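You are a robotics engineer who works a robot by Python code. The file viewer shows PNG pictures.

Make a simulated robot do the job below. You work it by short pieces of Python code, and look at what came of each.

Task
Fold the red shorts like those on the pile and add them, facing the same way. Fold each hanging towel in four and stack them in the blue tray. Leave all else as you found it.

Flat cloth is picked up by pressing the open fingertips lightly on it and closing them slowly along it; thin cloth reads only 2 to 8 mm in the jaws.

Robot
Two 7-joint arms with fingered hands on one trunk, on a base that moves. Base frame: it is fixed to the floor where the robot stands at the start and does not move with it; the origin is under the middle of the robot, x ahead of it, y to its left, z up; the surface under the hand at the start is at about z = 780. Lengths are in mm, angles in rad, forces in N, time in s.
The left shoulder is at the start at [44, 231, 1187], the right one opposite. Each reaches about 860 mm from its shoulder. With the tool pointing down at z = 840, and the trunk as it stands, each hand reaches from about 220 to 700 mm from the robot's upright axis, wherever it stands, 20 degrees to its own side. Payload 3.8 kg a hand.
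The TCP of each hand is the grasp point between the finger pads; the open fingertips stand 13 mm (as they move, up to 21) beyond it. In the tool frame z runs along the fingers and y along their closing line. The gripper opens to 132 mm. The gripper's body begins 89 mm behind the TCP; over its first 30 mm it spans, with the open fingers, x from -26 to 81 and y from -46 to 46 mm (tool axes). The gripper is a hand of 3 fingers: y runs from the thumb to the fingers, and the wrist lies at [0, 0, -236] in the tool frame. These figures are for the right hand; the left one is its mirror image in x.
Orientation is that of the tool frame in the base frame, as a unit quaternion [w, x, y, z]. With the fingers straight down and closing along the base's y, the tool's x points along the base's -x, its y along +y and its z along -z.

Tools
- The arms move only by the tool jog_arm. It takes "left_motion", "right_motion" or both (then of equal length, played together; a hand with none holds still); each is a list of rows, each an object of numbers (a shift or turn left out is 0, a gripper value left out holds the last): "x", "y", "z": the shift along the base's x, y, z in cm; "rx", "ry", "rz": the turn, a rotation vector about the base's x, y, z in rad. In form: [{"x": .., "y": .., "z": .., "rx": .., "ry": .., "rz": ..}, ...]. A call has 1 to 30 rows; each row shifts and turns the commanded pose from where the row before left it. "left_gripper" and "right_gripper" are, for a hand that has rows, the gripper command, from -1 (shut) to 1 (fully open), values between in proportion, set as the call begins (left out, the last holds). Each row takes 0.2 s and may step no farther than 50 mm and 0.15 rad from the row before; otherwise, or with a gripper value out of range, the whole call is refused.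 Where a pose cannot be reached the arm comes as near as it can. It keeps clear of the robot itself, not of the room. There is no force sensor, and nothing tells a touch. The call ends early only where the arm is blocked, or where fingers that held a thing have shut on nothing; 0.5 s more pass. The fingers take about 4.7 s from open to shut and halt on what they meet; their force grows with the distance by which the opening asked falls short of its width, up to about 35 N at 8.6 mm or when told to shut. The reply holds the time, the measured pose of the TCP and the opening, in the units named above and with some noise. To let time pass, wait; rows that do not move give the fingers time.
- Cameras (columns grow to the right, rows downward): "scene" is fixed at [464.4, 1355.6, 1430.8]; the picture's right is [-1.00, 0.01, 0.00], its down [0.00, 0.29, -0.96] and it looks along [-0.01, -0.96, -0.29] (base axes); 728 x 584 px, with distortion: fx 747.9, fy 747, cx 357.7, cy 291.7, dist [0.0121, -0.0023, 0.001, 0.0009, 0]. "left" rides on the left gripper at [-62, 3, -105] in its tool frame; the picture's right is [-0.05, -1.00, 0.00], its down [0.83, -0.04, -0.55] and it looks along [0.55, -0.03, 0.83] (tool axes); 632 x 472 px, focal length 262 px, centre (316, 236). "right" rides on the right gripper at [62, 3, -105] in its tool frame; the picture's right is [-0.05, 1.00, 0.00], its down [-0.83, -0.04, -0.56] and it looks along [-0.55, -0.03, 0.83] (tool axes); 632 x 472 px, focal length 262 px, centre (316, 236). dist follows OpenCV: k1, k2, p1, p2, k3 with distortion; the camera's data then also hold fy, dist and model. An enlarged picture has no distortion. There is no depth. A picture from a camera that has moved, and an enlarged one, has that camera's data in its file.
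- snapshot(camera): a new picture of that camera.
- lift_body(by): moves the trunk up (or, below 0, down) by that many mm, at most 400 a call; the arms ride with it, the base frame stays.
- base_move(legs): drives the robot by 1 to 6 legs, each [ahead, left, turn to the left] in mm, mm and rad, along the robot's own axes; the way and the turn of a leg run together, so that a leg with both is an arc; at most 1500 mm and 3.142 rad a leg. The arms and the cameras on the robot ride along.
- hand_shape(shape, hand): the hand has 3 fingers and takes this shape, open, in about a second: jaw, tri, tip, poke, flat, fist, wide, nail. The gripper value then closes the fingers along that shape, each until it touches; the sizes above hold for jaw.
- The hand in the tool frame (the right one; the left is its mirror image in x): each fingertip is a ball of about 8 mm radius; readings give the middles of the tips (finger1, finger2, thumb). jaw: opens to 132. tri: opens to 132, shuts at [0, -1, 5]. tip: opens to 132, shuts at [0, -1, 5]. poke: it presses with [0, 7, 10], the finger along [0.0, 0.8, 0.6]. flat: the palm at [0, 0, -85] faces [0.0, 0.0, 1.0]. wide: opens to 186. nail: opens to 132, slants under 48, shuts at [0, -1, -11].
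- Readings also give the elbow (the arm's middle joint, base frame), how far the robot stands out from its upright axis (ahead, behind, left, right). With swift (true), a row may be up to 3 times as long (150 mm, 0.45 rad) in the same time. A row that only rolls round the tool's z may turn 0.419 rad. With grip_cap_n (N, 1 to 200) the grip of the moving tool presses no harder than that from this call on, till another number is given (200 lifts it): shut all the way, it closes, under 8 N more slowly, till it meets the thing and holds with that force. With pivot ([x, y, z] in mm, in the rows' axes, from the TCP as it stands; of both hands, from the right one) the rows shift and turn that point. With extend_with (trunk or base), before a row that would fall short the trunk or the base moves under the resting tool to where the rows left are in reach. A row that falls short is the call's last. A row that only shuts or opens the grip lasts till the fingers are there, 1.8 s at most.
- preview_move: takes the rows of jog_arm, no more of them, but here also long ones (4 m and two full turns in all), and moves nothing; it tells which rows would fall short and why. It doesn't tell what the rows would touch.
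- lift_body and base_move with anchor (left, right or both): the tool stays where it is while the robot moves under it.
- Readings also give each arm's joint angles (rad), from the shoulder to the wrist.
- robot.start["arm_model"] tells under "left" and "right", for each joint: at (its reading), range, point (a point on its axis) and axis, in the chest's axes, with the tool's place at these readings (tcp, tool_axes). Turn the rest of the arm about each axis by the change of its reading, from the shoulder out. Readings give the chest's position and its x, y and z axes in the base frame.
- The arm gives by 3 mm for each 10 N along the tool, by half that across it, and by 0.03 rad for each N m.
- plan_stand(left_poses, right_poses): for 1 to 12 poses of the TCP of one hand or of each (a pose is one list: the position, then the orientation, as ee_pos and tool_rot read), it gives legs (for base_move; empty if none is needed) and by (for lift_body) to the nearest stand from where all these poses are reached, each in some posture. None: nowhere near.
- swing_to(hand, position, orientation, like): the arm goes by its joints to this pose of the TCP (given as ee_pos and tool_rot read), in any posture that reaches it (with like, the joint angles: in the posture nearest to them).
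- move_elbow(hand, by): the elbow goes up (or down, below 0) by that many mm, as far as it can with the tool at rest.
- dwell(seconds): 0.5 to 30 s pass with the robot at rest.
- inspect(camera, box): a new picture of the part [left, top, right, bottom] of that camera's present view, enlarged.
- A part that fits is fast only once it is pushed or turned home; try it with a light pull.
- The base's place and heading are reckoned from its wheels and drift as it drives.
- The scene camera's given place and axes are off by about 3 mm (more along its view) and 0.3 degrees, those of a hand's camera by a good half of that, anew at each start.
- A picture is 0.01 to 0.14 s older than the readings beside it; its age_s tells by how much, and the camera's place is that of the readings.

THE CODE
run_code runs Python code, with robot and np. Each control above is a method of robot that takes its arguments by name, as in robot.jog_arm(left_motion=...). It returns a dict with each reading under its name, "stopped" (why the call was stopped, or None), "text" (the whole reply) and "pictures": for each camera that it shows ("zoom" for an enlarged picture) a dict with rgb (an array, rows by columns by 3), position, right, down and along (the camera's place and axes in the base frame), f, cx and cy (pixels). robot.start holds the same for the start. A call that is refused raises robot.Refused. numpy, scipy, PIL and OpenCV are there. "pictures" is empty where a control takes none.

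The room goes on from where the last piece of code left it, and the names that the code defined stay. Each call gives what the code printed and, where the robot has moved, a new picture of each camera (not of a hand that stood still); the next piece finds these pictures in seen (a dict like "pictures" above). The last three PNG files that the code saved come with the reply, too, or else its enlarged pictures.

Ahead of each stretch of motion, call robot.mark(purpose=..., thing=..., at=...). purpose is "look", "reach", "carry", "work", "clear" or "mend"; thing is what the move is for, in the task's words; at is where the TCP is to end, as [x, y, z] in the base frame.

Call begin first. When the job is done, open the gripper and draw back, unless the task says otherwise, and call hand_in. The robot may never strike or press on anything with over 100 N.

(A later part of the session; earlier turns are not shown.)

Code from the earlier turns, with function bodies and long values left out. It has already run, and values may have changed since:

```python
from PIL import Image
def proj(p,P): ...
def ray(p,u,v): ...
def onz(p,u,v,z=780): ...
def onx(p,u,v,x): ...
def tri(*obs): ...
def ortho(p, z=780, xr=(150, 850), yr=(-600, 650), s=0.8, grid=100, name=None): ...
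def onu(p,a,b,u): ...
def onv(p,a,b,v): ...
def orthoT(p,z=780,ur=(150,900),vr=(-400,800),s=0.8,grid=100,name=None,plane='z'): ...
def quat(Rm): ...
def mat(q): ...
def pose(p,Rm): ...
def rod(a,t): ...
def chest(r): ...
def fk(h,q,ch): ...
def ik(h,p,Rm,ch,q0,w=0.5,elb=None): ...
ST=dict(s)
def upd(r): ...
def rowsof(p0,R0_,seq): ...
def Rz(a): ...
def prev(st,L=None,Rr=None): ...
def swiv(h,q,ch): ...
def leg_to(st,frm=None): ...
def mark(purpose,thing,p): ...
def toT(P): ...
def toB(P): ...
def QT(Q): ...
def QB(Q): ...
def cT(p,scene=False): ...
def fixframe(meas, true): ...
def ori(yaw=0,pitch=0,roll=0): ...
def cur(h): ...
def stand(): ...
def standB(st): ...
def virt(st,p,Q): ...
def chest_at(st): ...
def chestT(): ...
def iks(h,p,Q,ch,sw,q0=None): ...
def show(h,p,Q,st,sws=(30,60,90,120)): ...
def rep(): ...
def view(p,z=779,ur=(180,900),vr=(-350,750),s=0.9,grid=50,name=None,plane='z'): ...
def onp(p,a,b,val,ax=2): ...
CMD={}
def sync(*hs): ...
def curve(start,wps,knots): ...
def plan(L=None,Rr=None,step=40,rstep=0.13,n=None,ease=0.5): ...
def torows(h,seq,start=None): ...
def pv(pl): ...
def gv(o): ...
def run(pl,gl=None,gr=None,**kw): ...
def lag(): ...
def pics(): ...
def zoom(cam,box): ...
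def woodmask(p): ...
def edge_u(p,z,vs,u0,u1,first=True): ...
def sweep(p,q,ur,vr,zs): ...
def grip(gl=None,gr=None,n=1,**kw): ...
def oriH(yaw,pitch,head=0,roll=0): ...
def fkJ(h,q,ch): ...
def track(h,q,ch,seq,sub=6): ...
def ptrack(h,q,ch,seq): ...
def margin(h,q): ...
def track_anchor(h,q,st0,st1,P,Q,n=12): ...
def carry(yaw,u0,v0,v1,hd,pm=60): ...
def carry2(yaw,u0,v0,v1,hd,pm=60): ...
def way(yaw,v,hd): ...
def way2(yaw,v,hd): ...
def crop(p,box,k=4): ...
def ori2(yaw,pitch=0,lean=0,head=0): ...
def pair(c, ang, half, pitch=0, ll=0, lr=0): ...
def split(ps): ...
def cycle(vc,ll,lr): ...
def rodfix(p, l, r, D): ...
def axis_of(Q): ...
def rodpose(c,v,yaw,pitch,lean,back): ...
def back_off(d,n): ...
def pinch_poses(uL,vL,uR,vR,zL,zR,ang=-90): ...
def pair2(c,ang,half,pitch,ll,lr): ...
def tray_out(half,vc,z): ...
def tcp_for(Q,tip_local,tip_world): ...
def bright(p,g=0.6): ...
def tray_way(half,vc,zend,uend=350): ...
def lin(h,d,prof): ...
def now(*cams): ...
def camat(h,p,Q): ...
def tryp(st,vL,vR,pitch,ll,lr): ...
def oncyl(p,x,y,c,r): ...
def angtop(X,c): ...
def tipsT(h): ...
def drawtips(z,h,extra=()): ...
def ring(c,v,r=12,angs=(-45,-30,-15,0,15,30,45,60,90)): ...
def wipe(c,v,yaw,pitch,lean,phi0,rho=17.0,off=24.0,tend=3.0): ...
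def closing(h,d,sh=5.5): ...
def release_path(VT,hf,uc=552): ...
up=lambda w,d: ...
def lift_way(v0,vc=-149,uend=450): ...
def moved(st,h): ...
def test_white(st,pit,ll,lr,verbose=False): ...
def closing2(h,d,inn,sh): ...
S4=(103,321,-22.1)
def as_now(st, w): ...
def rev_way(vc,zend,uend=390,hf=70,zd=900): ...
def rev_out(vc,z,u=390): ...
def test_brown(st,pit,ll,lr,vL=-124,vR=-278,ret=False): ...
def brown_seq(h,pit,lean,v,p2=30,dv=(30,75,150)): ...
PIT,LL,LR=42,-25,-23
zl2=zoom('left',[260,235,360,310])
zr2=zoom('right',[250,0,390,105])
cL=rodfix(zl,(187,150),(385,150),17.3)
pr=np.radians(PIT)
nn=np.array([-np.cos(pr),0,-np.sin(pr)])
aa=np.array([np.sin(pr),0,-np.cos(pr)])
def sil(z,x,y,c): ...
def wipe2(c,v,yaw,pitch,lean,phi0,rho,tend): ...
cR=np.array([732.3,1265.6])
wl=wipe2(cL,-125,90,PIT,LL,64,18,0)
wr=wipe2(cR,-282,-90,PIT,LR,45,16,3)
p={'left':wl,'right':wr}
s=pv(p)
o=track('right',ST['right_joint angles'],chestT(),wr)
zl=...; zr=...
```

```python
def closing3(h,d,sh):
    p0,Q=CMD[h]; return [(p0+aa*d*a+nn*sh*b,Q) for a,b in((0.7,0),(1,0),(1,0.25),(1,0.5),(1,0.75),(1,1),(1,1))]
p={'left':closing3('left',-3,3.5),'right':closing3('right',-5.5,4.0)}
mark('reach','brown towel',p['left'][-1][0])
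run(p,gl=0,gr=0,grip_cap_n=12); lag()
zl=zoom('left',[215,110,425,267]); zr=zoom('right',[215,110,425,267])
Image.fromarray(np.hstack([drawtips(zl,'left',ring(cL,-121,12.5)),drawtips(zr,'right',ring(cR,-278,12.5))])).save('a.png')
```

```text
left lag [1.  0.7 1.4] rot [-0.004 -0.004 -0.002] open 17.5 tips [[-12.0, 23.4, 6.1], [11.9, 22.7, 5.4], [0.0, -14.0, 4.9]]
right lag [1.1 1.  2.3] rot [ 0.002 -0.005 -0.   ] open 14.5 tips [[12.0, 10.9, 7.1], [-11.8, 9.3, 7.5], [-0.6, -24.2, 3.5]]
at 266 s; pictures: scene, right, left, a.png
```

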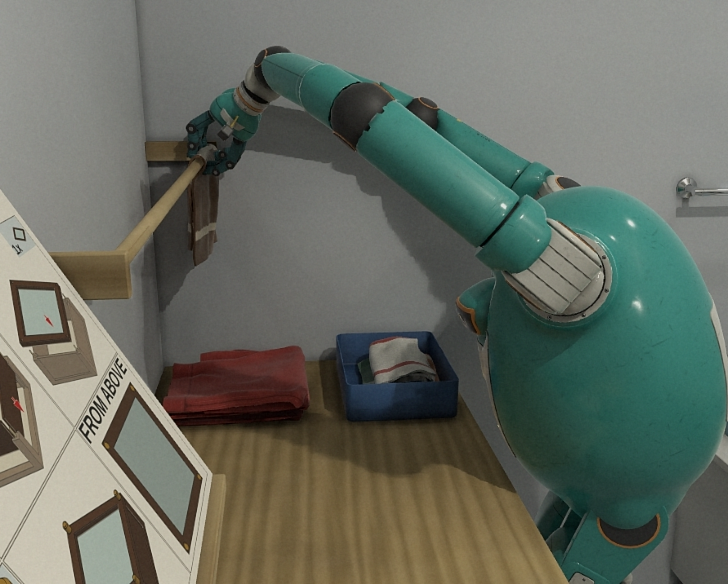

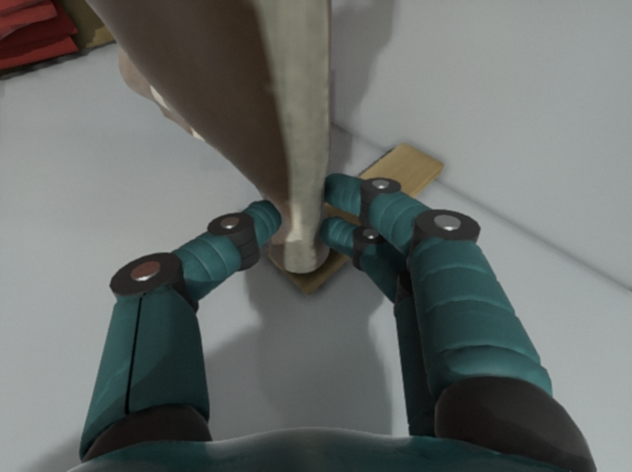

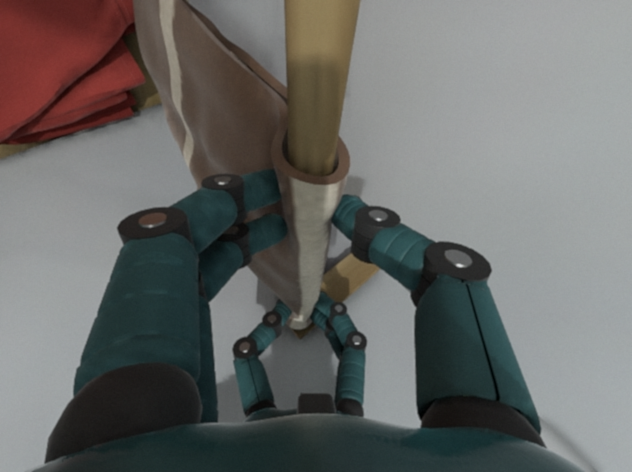

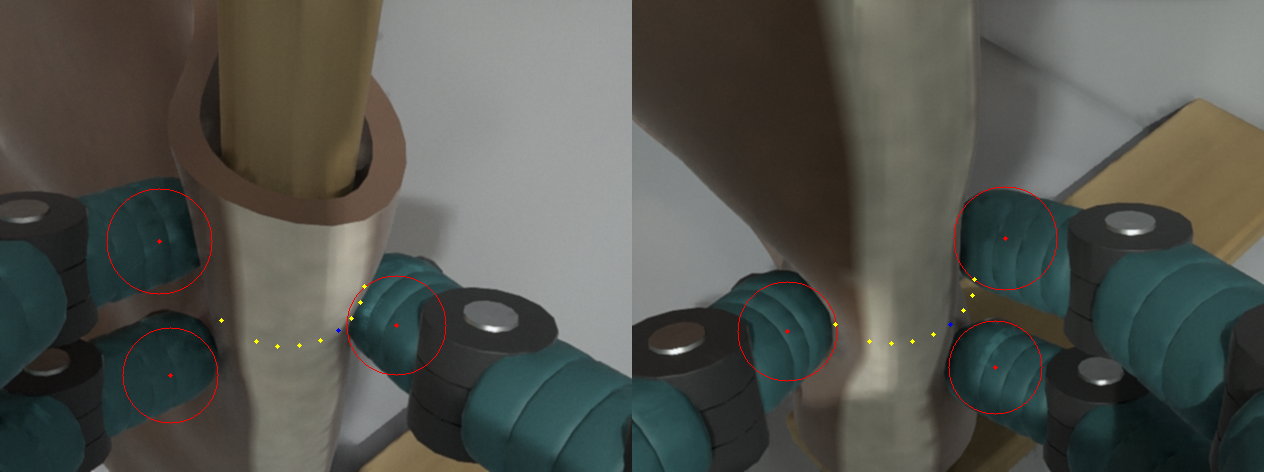

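```python
p={h:[(CMD[h][0]-aa*26*(i+1)/10+np.array([0,4.,0])*(i+1)/10-nn*1.5*min(1,(i+1)/3),CMD[h][1]) for i in range(10)] for h in('left','right')}
mark('work','brown towel',p['left'][-1][0])
run(p); lag()
zl=zoom('left',[215,110,425,267]); zr=zoom('right',[215,110,425,267])
Image.fromarray(np.hstack([bright(zl,0.8),bright(zr,0.8)])).save('a.png'); print(CMD['left'][0],CMD['right'][0])
hf=79.5; VT=183
e=pair([660,VT,1012],0,84,40,-2,0); eN=(as_now(S4,e[0]),as_now(S4,e[1])); print(eN[0][0],eN[1][0])
W=[pair([660,-178,1340],0,hf,36,-25,-23),pair([575,-138,1333],0,hf,30,-25,-23),pair([548,-62,1265],0,81,29,-22,-20),pair([595,10,1130],0,82,34,-12,-11),eN]
L,Rr=split(W); p=plan(L,Rr,step=34); s=pv(p); print(s)
o=track('right',ST['right_joint angles'],chestT(),p['right']); print('elbow',[round(a['E'][1]) for a in o],'err',max(a['err'] for a in o))
o=track('left',ST['left_joint angles'],chestT(),p['left']); print('err',max(a['err'] for a in o),np.max([a['q'] for a in o],0).round(2))
```

```text
left lag [-0.1  0.3  0.7] rot [-0.001 -0.001 -0.001] open 11.2 tips [[-11.8, 15.1, 3.8], [12.3, 16.6, 4.2], [-0.1, -4.3, 0.8]]
right lag [0.1 0.4 0.2] rot [ 0.001  0.001 -0.003] open 5.6 tips [[11.5, 1.1, 4.6], [-11.9, -0.2, 4.3], [0.1, -18.0, 2.9]]
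[ 713.935 -121.    1293.756] [ 713.971 -278.    1294.176]
[ 662.718  104.244 1012.   ] [ 660.168  -63.737 1012.   ]
17 rows: every row is in reach
elbow [-217, -212, -219, -239, -249, -252, -257, -258, -260, -260, -258, -257, -262, -267, -271, -272, -273] err 0.008741131129351355
err 0.006155895689329943 [ 2.69  1.15 -1.62  2.16 -1.2   1.31  2.05]
at 269 s; pictures: scene, right, left, a.png
```

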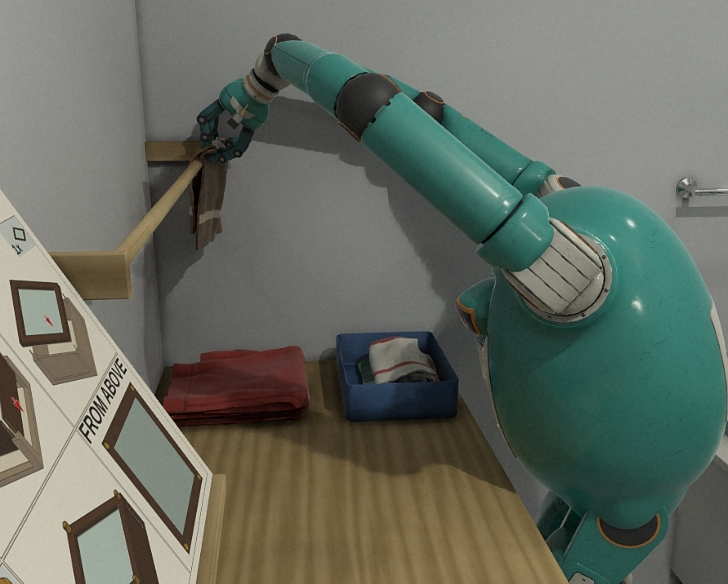

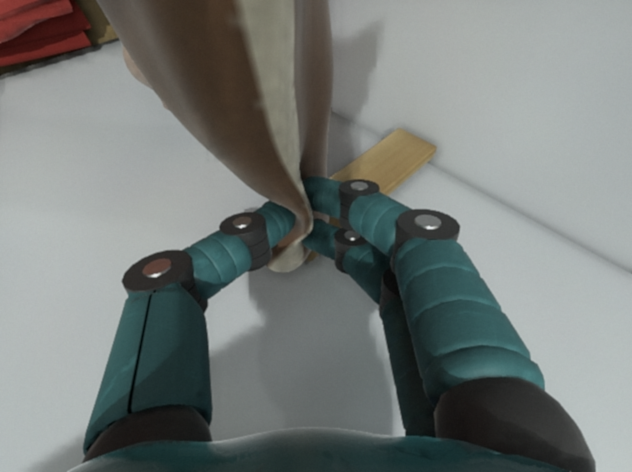

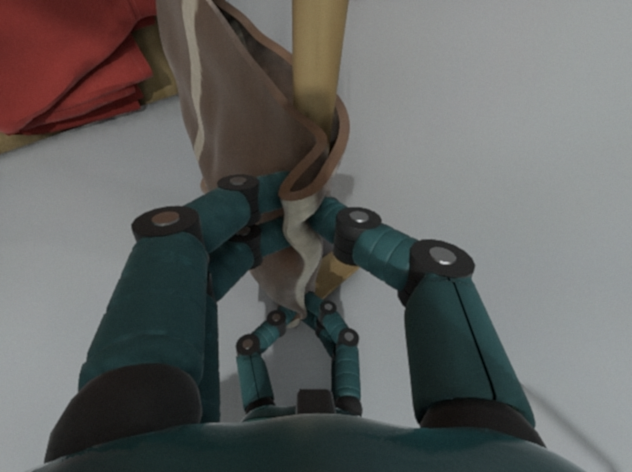

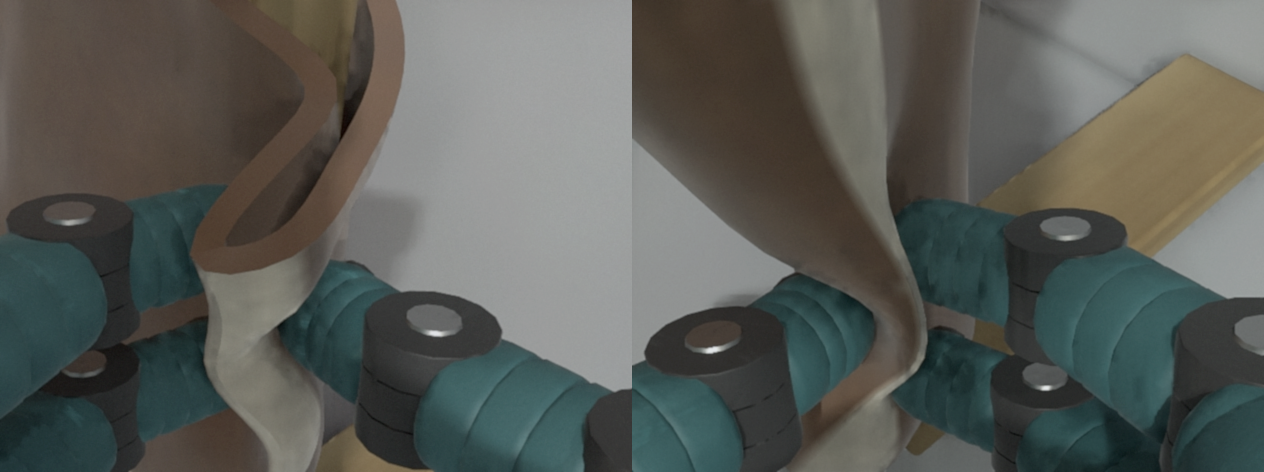

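```python
W=[pair([660,-180,1340],0,79.5,36,-25,-23),pair([575,-135,1333],0,80,30,-25,-23),pair([548,-70,1272],0,81,29,-24,-22),pair([575,-10,1175],0,82,31,-22,-21)]
L,Rr=split(W); p=plan(L,Rr,step=32); s=pv(p); print(s)
o=track('right',ST['right_joint angles'],chestT(),p['right']); Emin=min(a['vmin'] for a in o); print('elbow',[round(a['E'][1]) for a in o])
if 'every row' in s and Emin>-262:
    mark('carry','brown towel',[575,225,1175]); r=run(p); lag(); rep()
    if not r['stopped']:
        r=upd(robot.base_move(legs=[leg_to((101,322,-22.3))])); sync(); rep()
        z6=zoom('scene',[200,220,380,440]); Image.fromarray(z6['rgb']).save('a.png')
```

```text
13 rows: every row is in reach
elbow [-218, -213, -216, -233, -245, -248, -253, -256, -255, -253, -248, -242, -238]
left lag [-0.4  0.5  0.9] rot [-0.001 -0.    -0.002] open 10.9 tips [[-12.2, 16.4, 4.1], [12.3, 16.6, 4.2], [0.1, -2.9, 0.8]]
right lag [-0.2 -0.2 -0.6] rot [0.004 0.001 0.005] open 5.6 tips [[11.5, 1.1, 4.6], [-12.4, -1.5, 5.2], [0.1, -18.0, 2.9]]
t 274.9 stand [106.6 166.7 -23. ] stopped None chest z 1158.4
left [ 574.6   72.5 1175.9] z [ 0.48 -0.38 -0.79] y [-0.86  0.   -0.52] open 10.9 q [ 2.51  1.24 -1.68  2.13 -1.5   1.15  1.75] E [ 475.  460. 1381.] sw 64
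right [ 574.8  -92.2 1174.4] z [ 0.48 -0.35 -0.8 ] y [0.86 0.   0.51] open 5.6 q [ 2.33  0.85 -1.49  1.74 -1.64  1.56 -2.07] E [ 271. -239. 1357.] sw 67
t 277.2 stand [ 99.3 320.5 -22.2] stopped None chest z 1158.6
left [ 570.1  231.2 1176. ] z [ 0.48 -0.37 -0.79] y [-0.86 -0.01 -0.51] open 10.9 q [ 2.51  1.24 -1.68  2.13 -1.5   1.15  1.75] E [ 466.  618. 1380.] sw 64
right [ 571.1   66.9 1174.8] z [ 0.49 -0.35 -0.8 ] y [0.86 0.01 0.51] open 5.6 q [ 2.33  0.85 -1.49  1.74 -1.64  1.56 -2.07] E [ 269.  -84. 1357.] sw 67
at 277 s; pictures: scene, right, left, a.png
```

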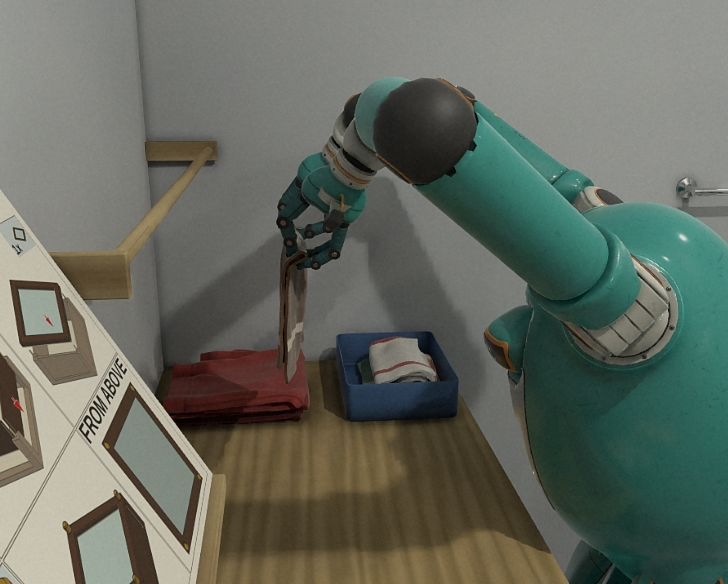

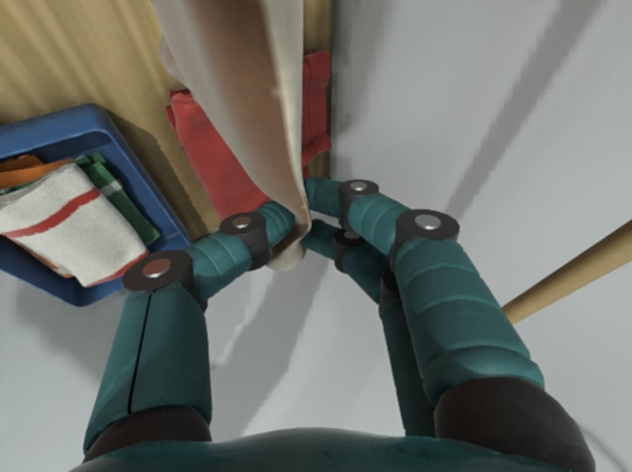

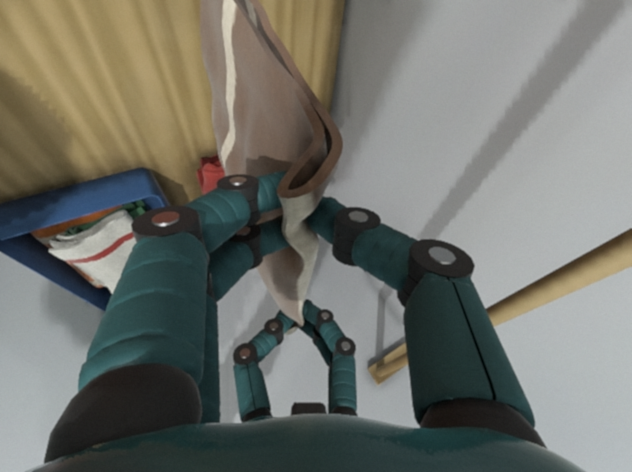

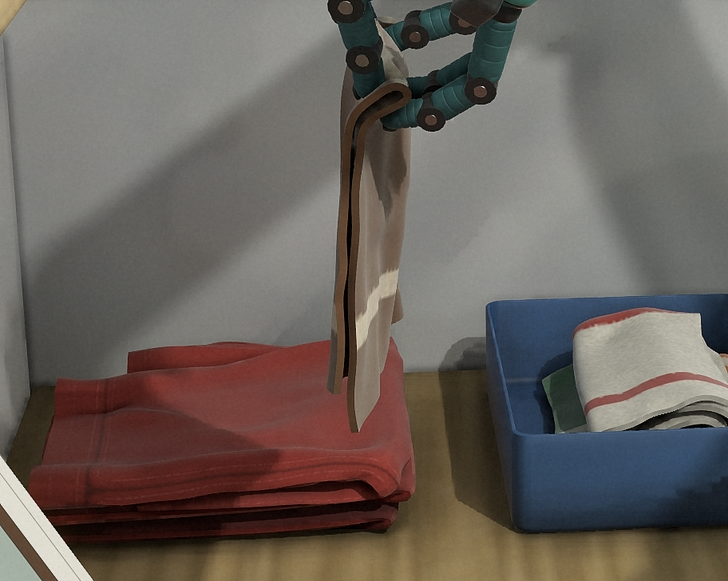

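```python
VT=183; hf=84; ln=-18
W2=[pair([625,172,1085],0,83,35,-21,-20),pair([660,VT,1012],0,hf,39,-20,-19),pair([643,VT,973],0,hf,37,ln,ln),pair([552,VT,879],0,hf,32,ln,ln),pair([468,VT,804],0,hf,22,ln,ln)]
L,Rr=split(W2); p=plan(L,Rr,step=26); s=pv(p); print(s)
for h in('left','right'):
    o=track(h,ST[h+'_joint angles'],chestT(),p[h]); print(h,'err',max(a['err'] for a in o),'qmax',np.max([a['q'] for a in o],0).round(2),'qmin',np.min([a['q'] for a in o],0).round(2),o[-1]['E'].round())
mark('work','brown towel',W2[-1][0][0])
if 'every row' in s: run(p)
lag()
z6=zoom('scene',[190,400,400,570]); Image.fromarray(z6['rgb']).save('a.png')
```

```text
19 rows: every row is in reach
left err 0.002645560983321475 qmax [ 2.49  1.28 -1.7   2.39 -1.54  1.21  2.56] qmin [ 1.69  0.85 -1.94  2.15 -2.62  0.96  1.75] [ 557.  533. 1161.]
right err 0.0024777612121730957 qmax [ 2.31  0.83 -1.5   2.05 -1.66  1.54 -1.43] qmin [ 1.79  0.59 -1.86  1.62 -2.21  1.28 -2.05] [ 338.  -78. 1169.]
left lag [-0.8 -0.9 -0.5] rot [-0.002  0.001  0.003] open 7.9 tips [[-11.9, 14.8, 4.8], [12.1, 16.6, 5.3], [-0.3, -3.8, 1.8]]
right lag [-0.2 -0.7 -0.6] rot [ 0.002 -0.004  0.002] open 5.9 tips [[11.5, 1.1, 4.6], [-12.4, -1.5, 5.2], [0.1, -18.0, 2.9]]
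at 282 s; pictures: scene, right, left, a.png
```

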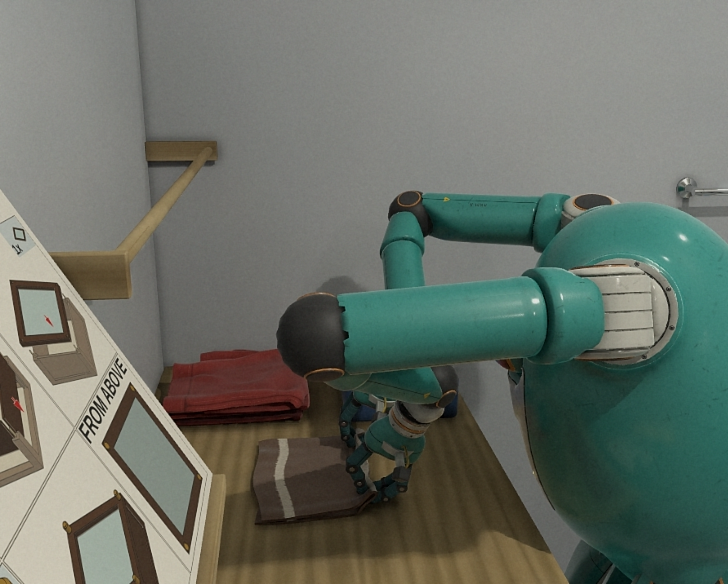

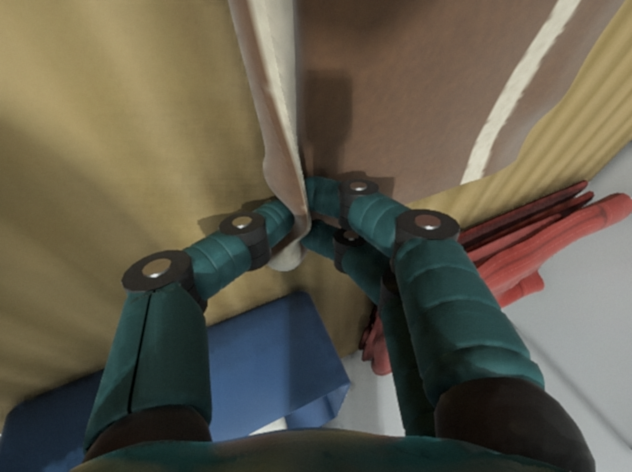

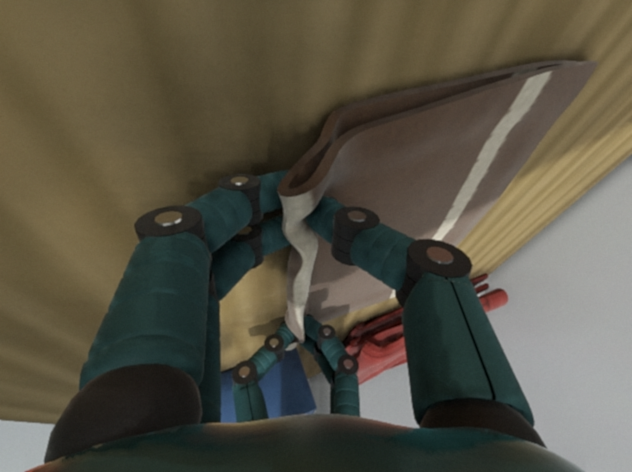

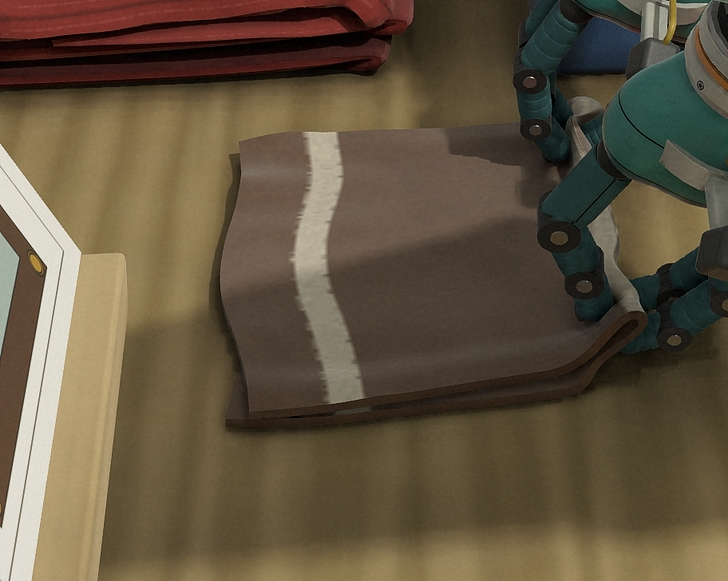

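```python
Wa=[pair([467,VT,804.5],0,hf,20,ln,ln),pair([465,VT,806],0,hf,17,ln+1,ln+1)]
L,Rr=split(Wa); pa=plan(L,Rr,n=5); CM0=dict(CMD)
for h in CMD: CMD[h]=pa[h][-1]
Wb=[pair([456,VT+3,821],0,hf,14,-15,-14),pair([458,VT+5,850],-3,hf-2,11,-11,-10),pair([492,VT+3,868],-35,78,7,-6,-4),pair([528,VT+1,872],-68,73,2,-3,0),pair([548,VT+1,868],-90,70,0,-2,2)]
L,Rr=split(Wb); pb=plan(L,Rr,step=24); CMD.update(CM0)
p={h:pa[h]+pb[h] for h in pa}; s=pv(p); print(s)
mark('clear','brown towel',p['left'][-1][0])
if 'every row' in s: run(p,gl=56,gr=56,grip_cap_n=30)
rep(); P=now('left','right','scene')
ims=[view(P[c],z=788,ur=(400,720),vr=(20,350),s=1.3) for c in('left','right','scene')]
Image.fromarray(np.hstack(ims)).save('b.png')
z6=zoom('scene',[220,410,420,570]); Image.fromarray(z6['rgb']).save('a.png')
```

```text
19 rows: every row is in reach
t 286.7 stand [ 99.3 320.7 -22.2] stopped None chest z 1157.7
left [617.4 183.6 867.9] z [-0.03  0.   -1.  ] y [0. 1. 0.] open 55.4 q [ 1.89  0.66 -1.75  1.35 -1.28  1.2  -0.19] E [ 549.  452. 1209.] sw 65
right [478.4 183.6 867.9] z [ 0.04  0.   -1.  ] y [ 0. -1. -0.] open 55.8 q [ 1.8   0.6  -1.54  1.82 -1.62  1.3  -0.35] E [ 341.  -76. 1180.] sw 78
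at 287 s; pictures: scene, right, left, b.png, a.png
```

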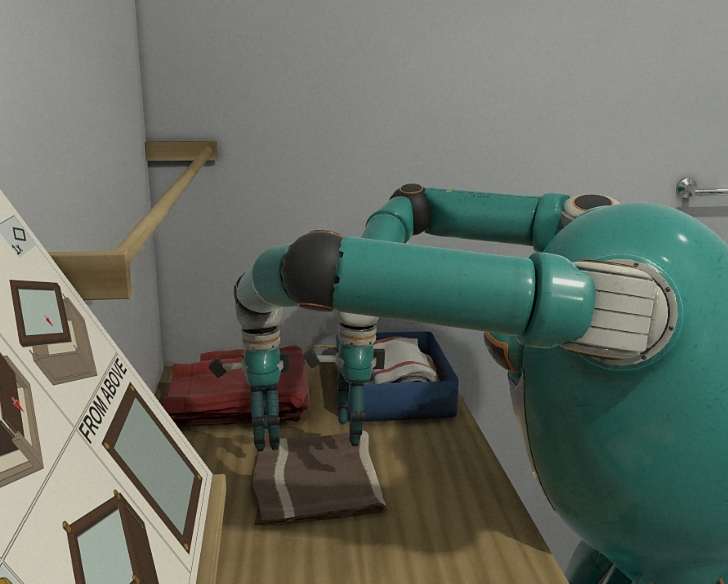

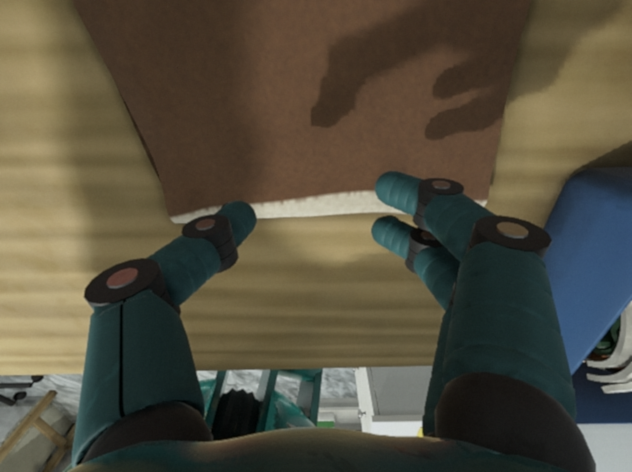

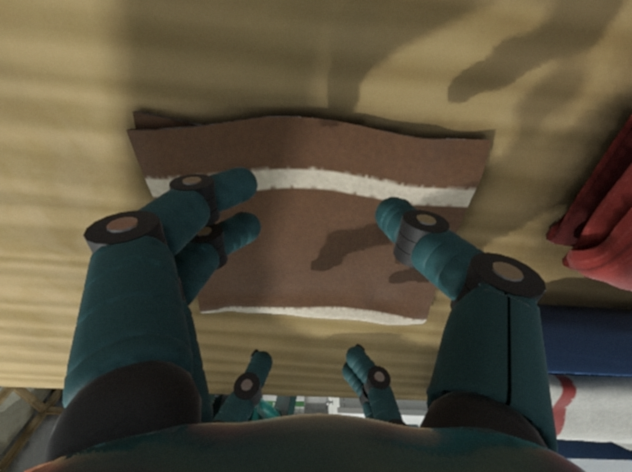

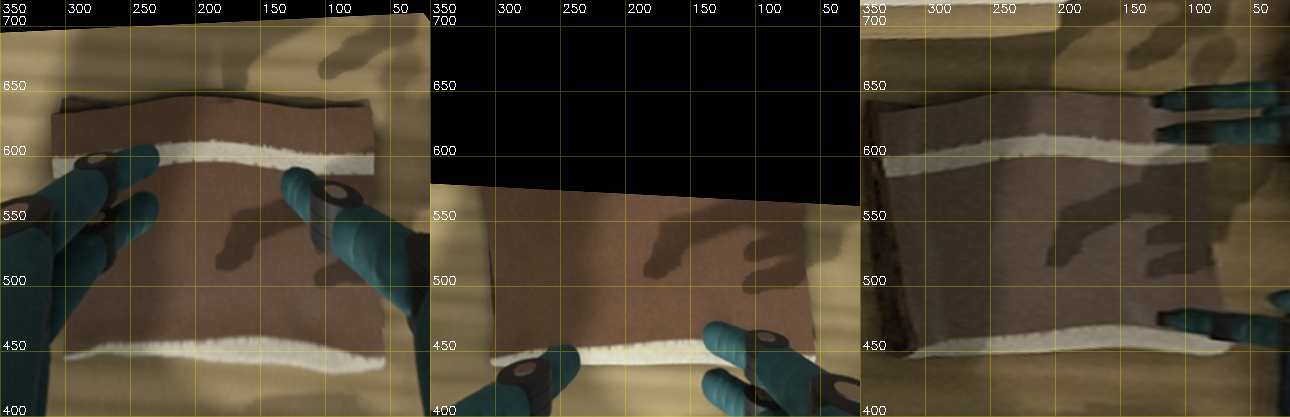

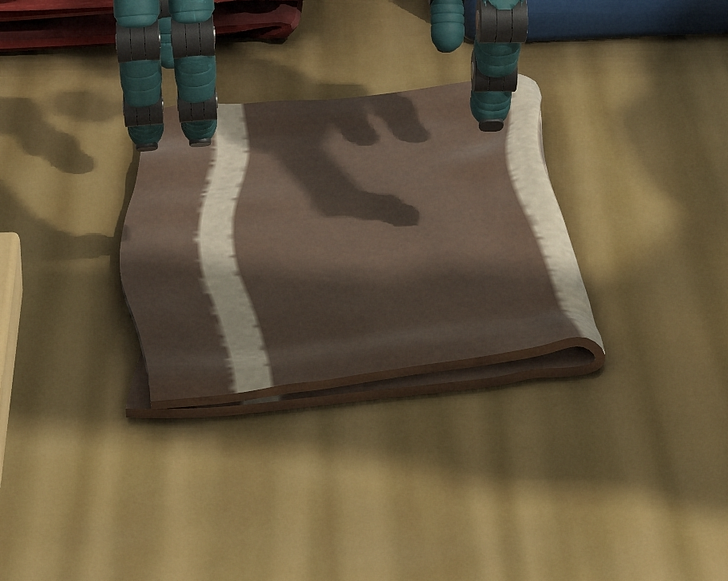

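```python
a,b=pinch_poses(613,192,473,186,793.8,792.8)
p=plan([up(a,22),a],[up(b,22),b],step=16); s=pv(p); print(s)
mark('reach','brown towel',a[0])
if 'every row' in s: run(p)
lag()
dz=[cur(h)[0][2]-CMD[h][0][2] for h in('left','right')]
if all(1.8<d<5.8 for d in dz):
    mark('work','brown towel',CMD['left'][0]); grip(0,0,n=2); lag()
z6=zoom('scene',[220,410,420,570]); Image.fromarray(z6['rgb']).save('a.png')
vc=-153; v0=189
W=[pair([542,v0,830],-89,70,0,-2,2),pair([535,v0-4,895],-86,70,0,-3,1),pair([490,v0-55,972],-64,70,2,-7,-3),pair([410,-5,1015],-30,70,2,-14,-9),pair([310,vc+35,1018],-6,70,-2,-19,-14),pair([250,vc,1000],0,70,-6,-20,-15)]
L,Rr=split(W+rev_way(vc,870,zd=915))
for h,seq in(('left',L),('right',Rr)):
    o=track(h,ST[h+'_joint angles'],chestT(),seq); print(h,'err',max(a['err'] for a in o),'qmax',np.max([a['q'] for a in o],0).round(2),'qmin',np.min([a['q'] for a in o],0).round(2),min(a['vmin'] for a in o))
```

```text
5 rows: every row is in reach
left lag [-0.4 -0.8  3.4] rot [-0.001 -0.005 -0.002] open 55.8 tips [[-12.7, 35.5, 5.4], [11.6, 36.0, 7.0], [0.3, -36.7, 3.7]]
right lag [ 0.2 -0.2  3.7] rot [-0.002 -0.005 -0.   ] open 56.1 tips [[11.6, 35.8, 5.2], [-11.9, 35.7, 4.8], [-0.3, -36.7, 4.0]]
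[] None
left lag [-0.4 -0.8  2.7] rot [ 0.001 -0.003 -0.002] open 9.2 tips [[-12.3, 9.9, 3.9], [12.3, 11.4, 4.2], [-0.4, -10.8, 2.2]]
right lag [ 1.1 -0.9  3.2] rot [-0.004 -0.004 -0.002] open 14.9 tips [[12.8, 10.8, 4.1], [-11.6, 12.2, 3.0], [1.1, -11.0, 0.9]]
left err 0.006776239157957623 qmax [ 2.49  0.76 -1.68  1.59 -0.88  1.21  2.12] qmin [ 1.84 -0.09 -1.79  0.94 -1.31  0.63 -0.16] 243.2244944668228
right err 0.0046838180937818505 qmax [ 1.91  1.94 -1.38  2.29 -1.38  1.67 -0.35] qmin [ 1.58  0.55 -1.58  1.54 -1.69  1.26 -2.88] -235.62265628878646
at 292 s; pictures: scene, right, left, a.png
```

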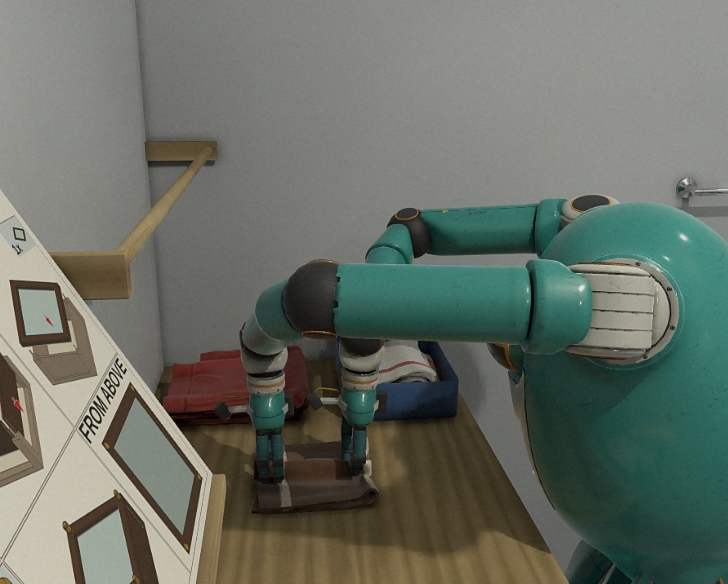

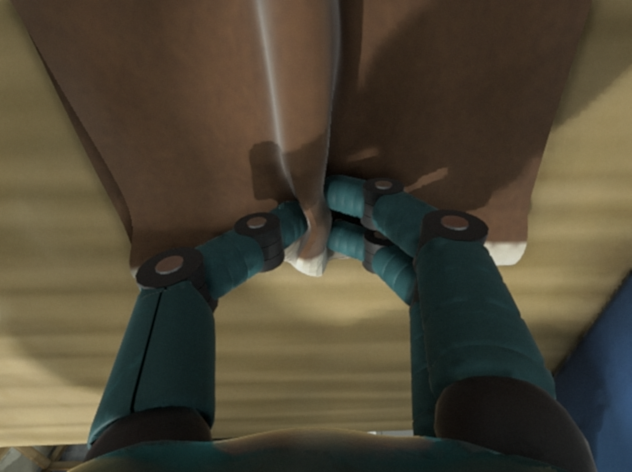

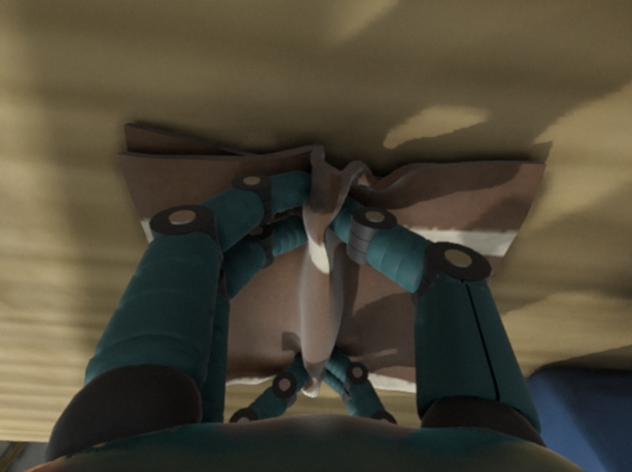

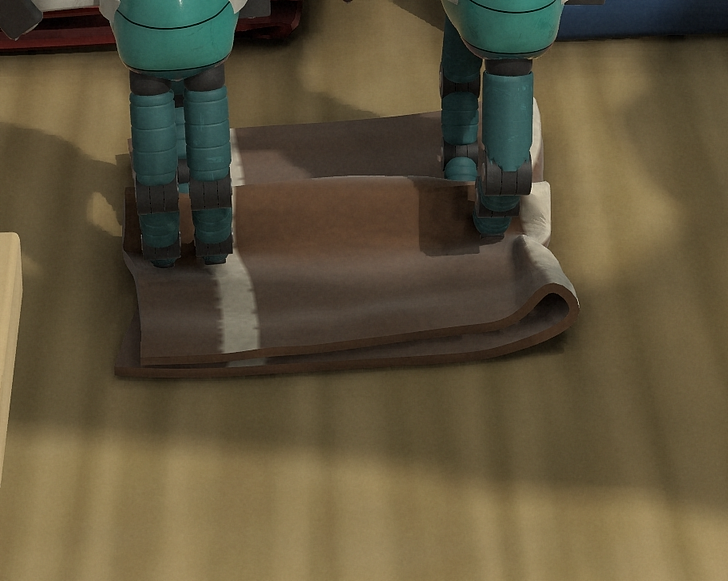

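```python
z2=zoom('left',[260,115,410,228]); Image.fromarray(bright(z2)).save('a.png')
L,Rr=split(W[:2]); p1=plan(L,Rr,step=26)
mark('work','brown towel',W[1][0][0])
run(p1); lag()
z6=zoom('scene',[220,370,420,560]); Image.fromarray(z6['rgb']).save('b.png')
z2=zoom('left',[240,80,420,215]); Image.fromarray(bright(z2)).save('c.png')
```

```text
left lag [-0.7 -0.1  0. ] rot [ 0.002 -0.    -0.006] open 8.9 tips [[-12.3, 9.9, 3.9], [11.7, 10.0, 3.9], [-0.4, -10.8, 2.2]]
right lag [ 0.3 -0.7  0.8] rot [0.003 0.003 0.   ] open 13.9 tips [[11.9, 10.2, 4.0], [-12.1, 10.4, 2.9], [0.1, -10.0, 1.0]]
at 294 s; pictures: scene, right, left, a.png, b.png, c.png
```

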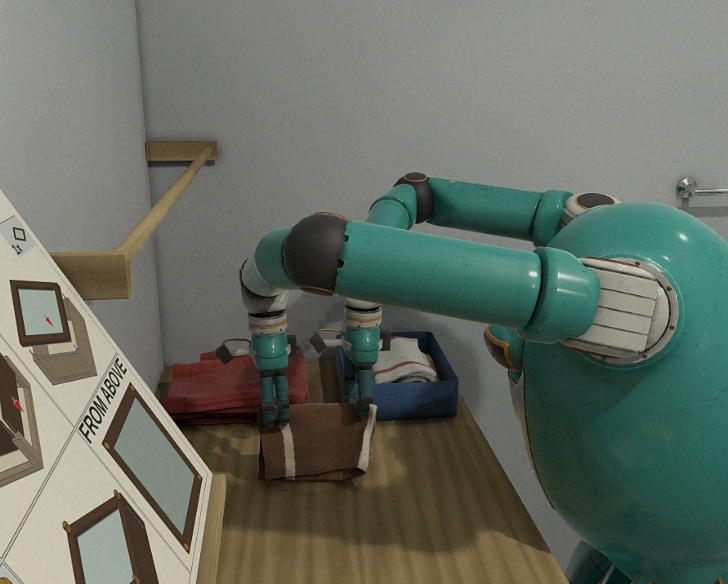

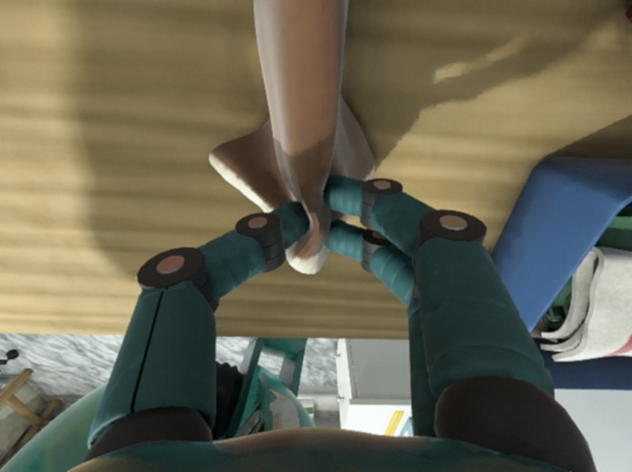

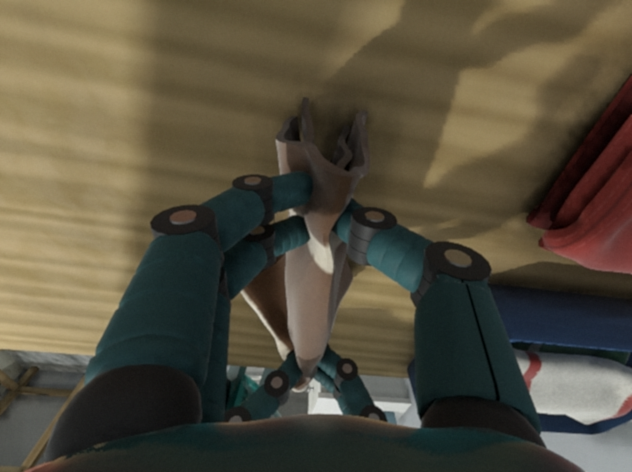

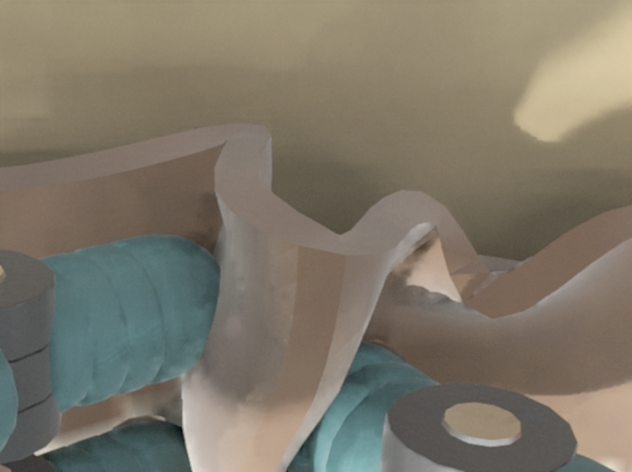

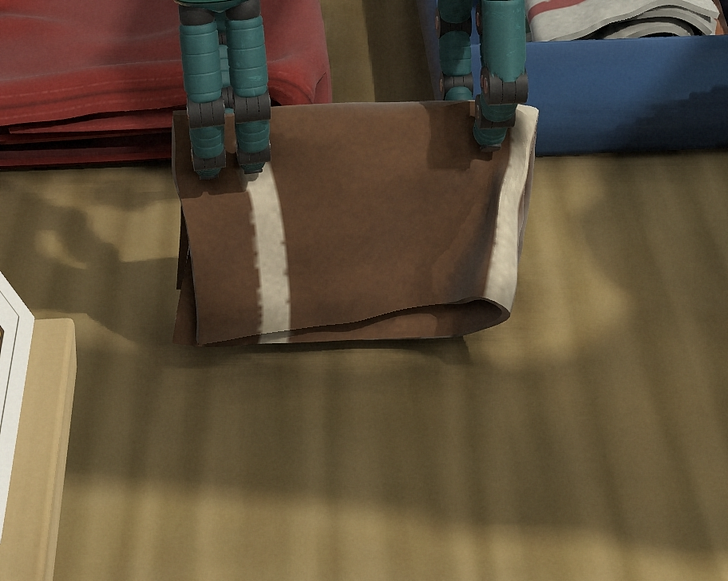

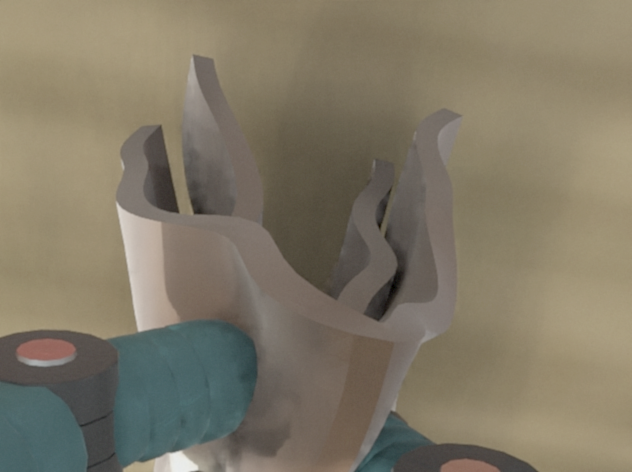

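```python
L,Rr=split(W[2:]); p=plan(L,Rr,step=32); s=pv(p); print(s)
mark('carry','brown towel',W[-1][0][0])
if 'every row' in s: run(p)
lag(); rep(); P=now('left','right','scene')
z3=zoom('scene',[340,270,500,400]); Image.fromarray(z3['rgb']).save('c.png')
a=view(P['left'],z=850,ur=(150,520),vr=(-330,30),s=1.6); b=view(P['right'],z=850,ur=(150,520),vr=(-330,30),s=1.6)
Image.fromarray(np.hstack([a,b])).save('b.png')
```

```text
17 rows: every row is in reach
left lag [-0.2 -1.7  0.3] rot [ 0.    -0.001 -0.006] open 7.9 tips [[-12.3, 8.7, 3.6], [12.1, 9.2, 3.9], [-0.5, -10.7, 2.9]]
right lag [-1.3 -0.4 -0.4] rot [ 0.006  0.002 -0.003] open 11.9 tips [[11.7, 9.5, 5.1], [-12.0, 10.4, 4.5], [0.5, -8.2, 1.5]]
t 298.8 stand [ 99.3 320.7 -22.2] stopped None chest z 1158.8
left [ 249.8  -84.7 1000.3] z [-0.1  -0.34 -0.93] y [-0.99  0.01  0.1 ] open 7.9 q [ 2.5   0.   -1.7   1.33 -0.92  0.79  2.04] E [ 365.  261. 1326.] sw 43
right [ 248.7 -223.4  999.6] z [-0.1  -0.25 -0.96] y [ 0.99 -0.   -0.11] open 11.9 q [ 1.66  1.9  -1.38  2.21 -1.53  1.59 -2.86] E [ -19. -218. 1264.] sw 76
at 299 s; pictures: scene, right, left, c.png, b.png
```

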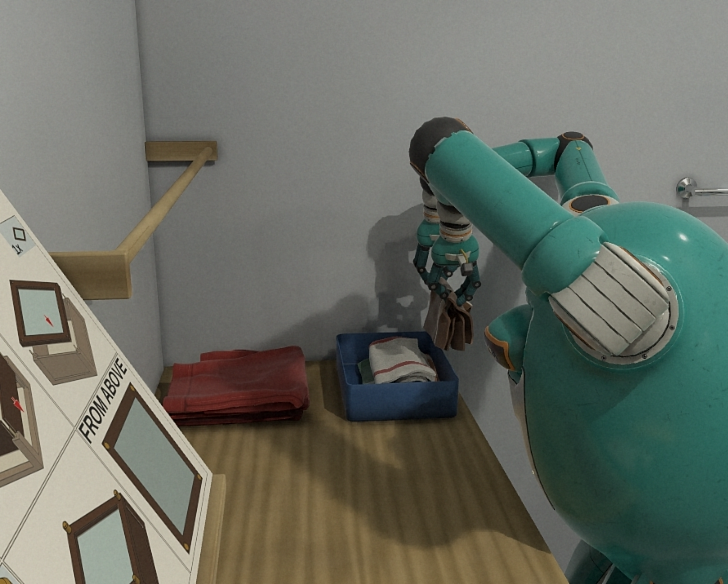

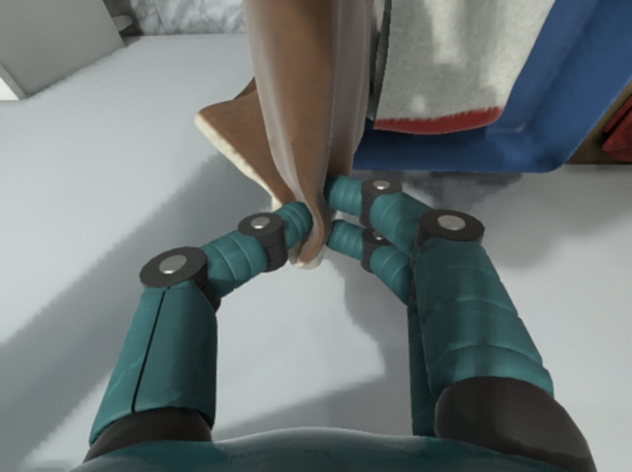

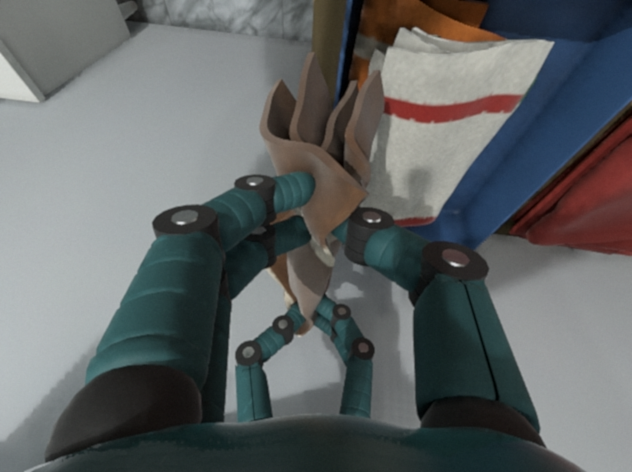

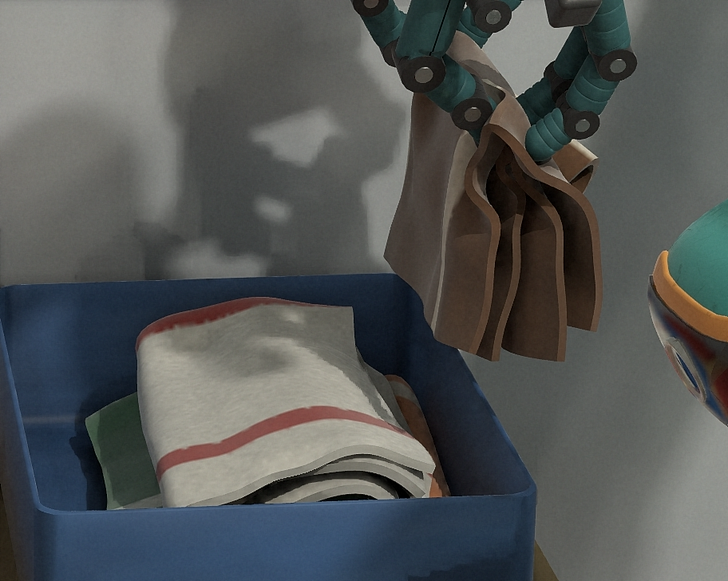

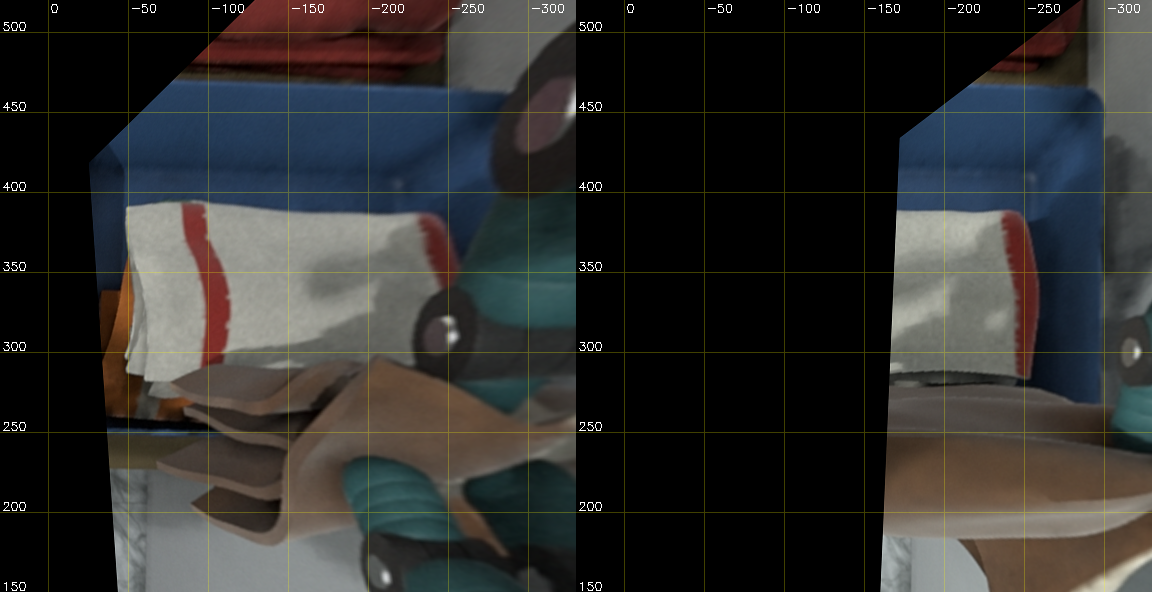

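```python
for n,x,y,v in(('near R',353,307,-252),('mid R',260,297,-255),('fold R',145,330,-250),('stripe top L',320,408,-100),('stripe fold L',165,462,-95),('near L',434,465,-60)): print(n,onp(z3,x,y,v,1).round())
print(tri((P['right'],374,121),(z3,353,307)),tri((P['left'],521,96),(z3,158,468)))
```

```text
near R [ 300. -252.  846.]
mid R [ 347. -255.  852.]
fold R [ 406. -250.  838.]
stripe top L [ 342. -100.  854.]
stripe fold L [414. -95. 832.]
near L [296. -60. 841.]
(array([ 292.868, -252.138,  843.792]), [7.4, 7.4]) (array([412.962, -96.975, 825.286]), [4.6, 4.6])
at 299 s; pictures: none, as the robot has not moved
```

```python
W=[pair([224,vc,982],0,70,-10,-20,-15),pair([205,vc,952],0,70,-14,-20,-15),pair([218,vc,921],0,70,-16,-20,-15),pair([280,vc,914],0,70,-18,-20,-15),pair([346,vc,912],0,70,-20,-20,-15),pair([379,vc,893],0,70,-20,-20,-15),pair([391,vc,866],0,70,-20,-20,-15)]
L,Rr=split(W); p=plan(L,Rr,step=22); s=pv(p); print(s)
o=track('right',ST['right_joint angles'],chestT(),p['right']); print('elbow',min(a['vmin'] for a in o))
if 'every row' in s:
    mark('carry','brown towel',W[-1][0][0]); run(p); lag()
    z3=zoom('scene',[320,300,480,430]); Image.fromarray(z3['rgb']).save('c.png')
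```

```text
15 rows: every row is in reach
elbow -237.02480066992337
left lag [-0.  -2.   0.6] rot [-0.003  0.001 -0.003] open 7.6 tips [[-12.3, 8.7, 3.6], [11.9, 9.5, 4.8], [0.3, -8.7, 2.0]]
right lag [-0.6  0.2  0.9] rot [ 0.004  0.001 -0.001] open 11.9 tips [[11.7, 9.5, 5.1], [-12.0, 10.4, 4.5], [0.5, -8.2, 1.5]]
at 305 s; pictures: scene, right, left, c.png
```

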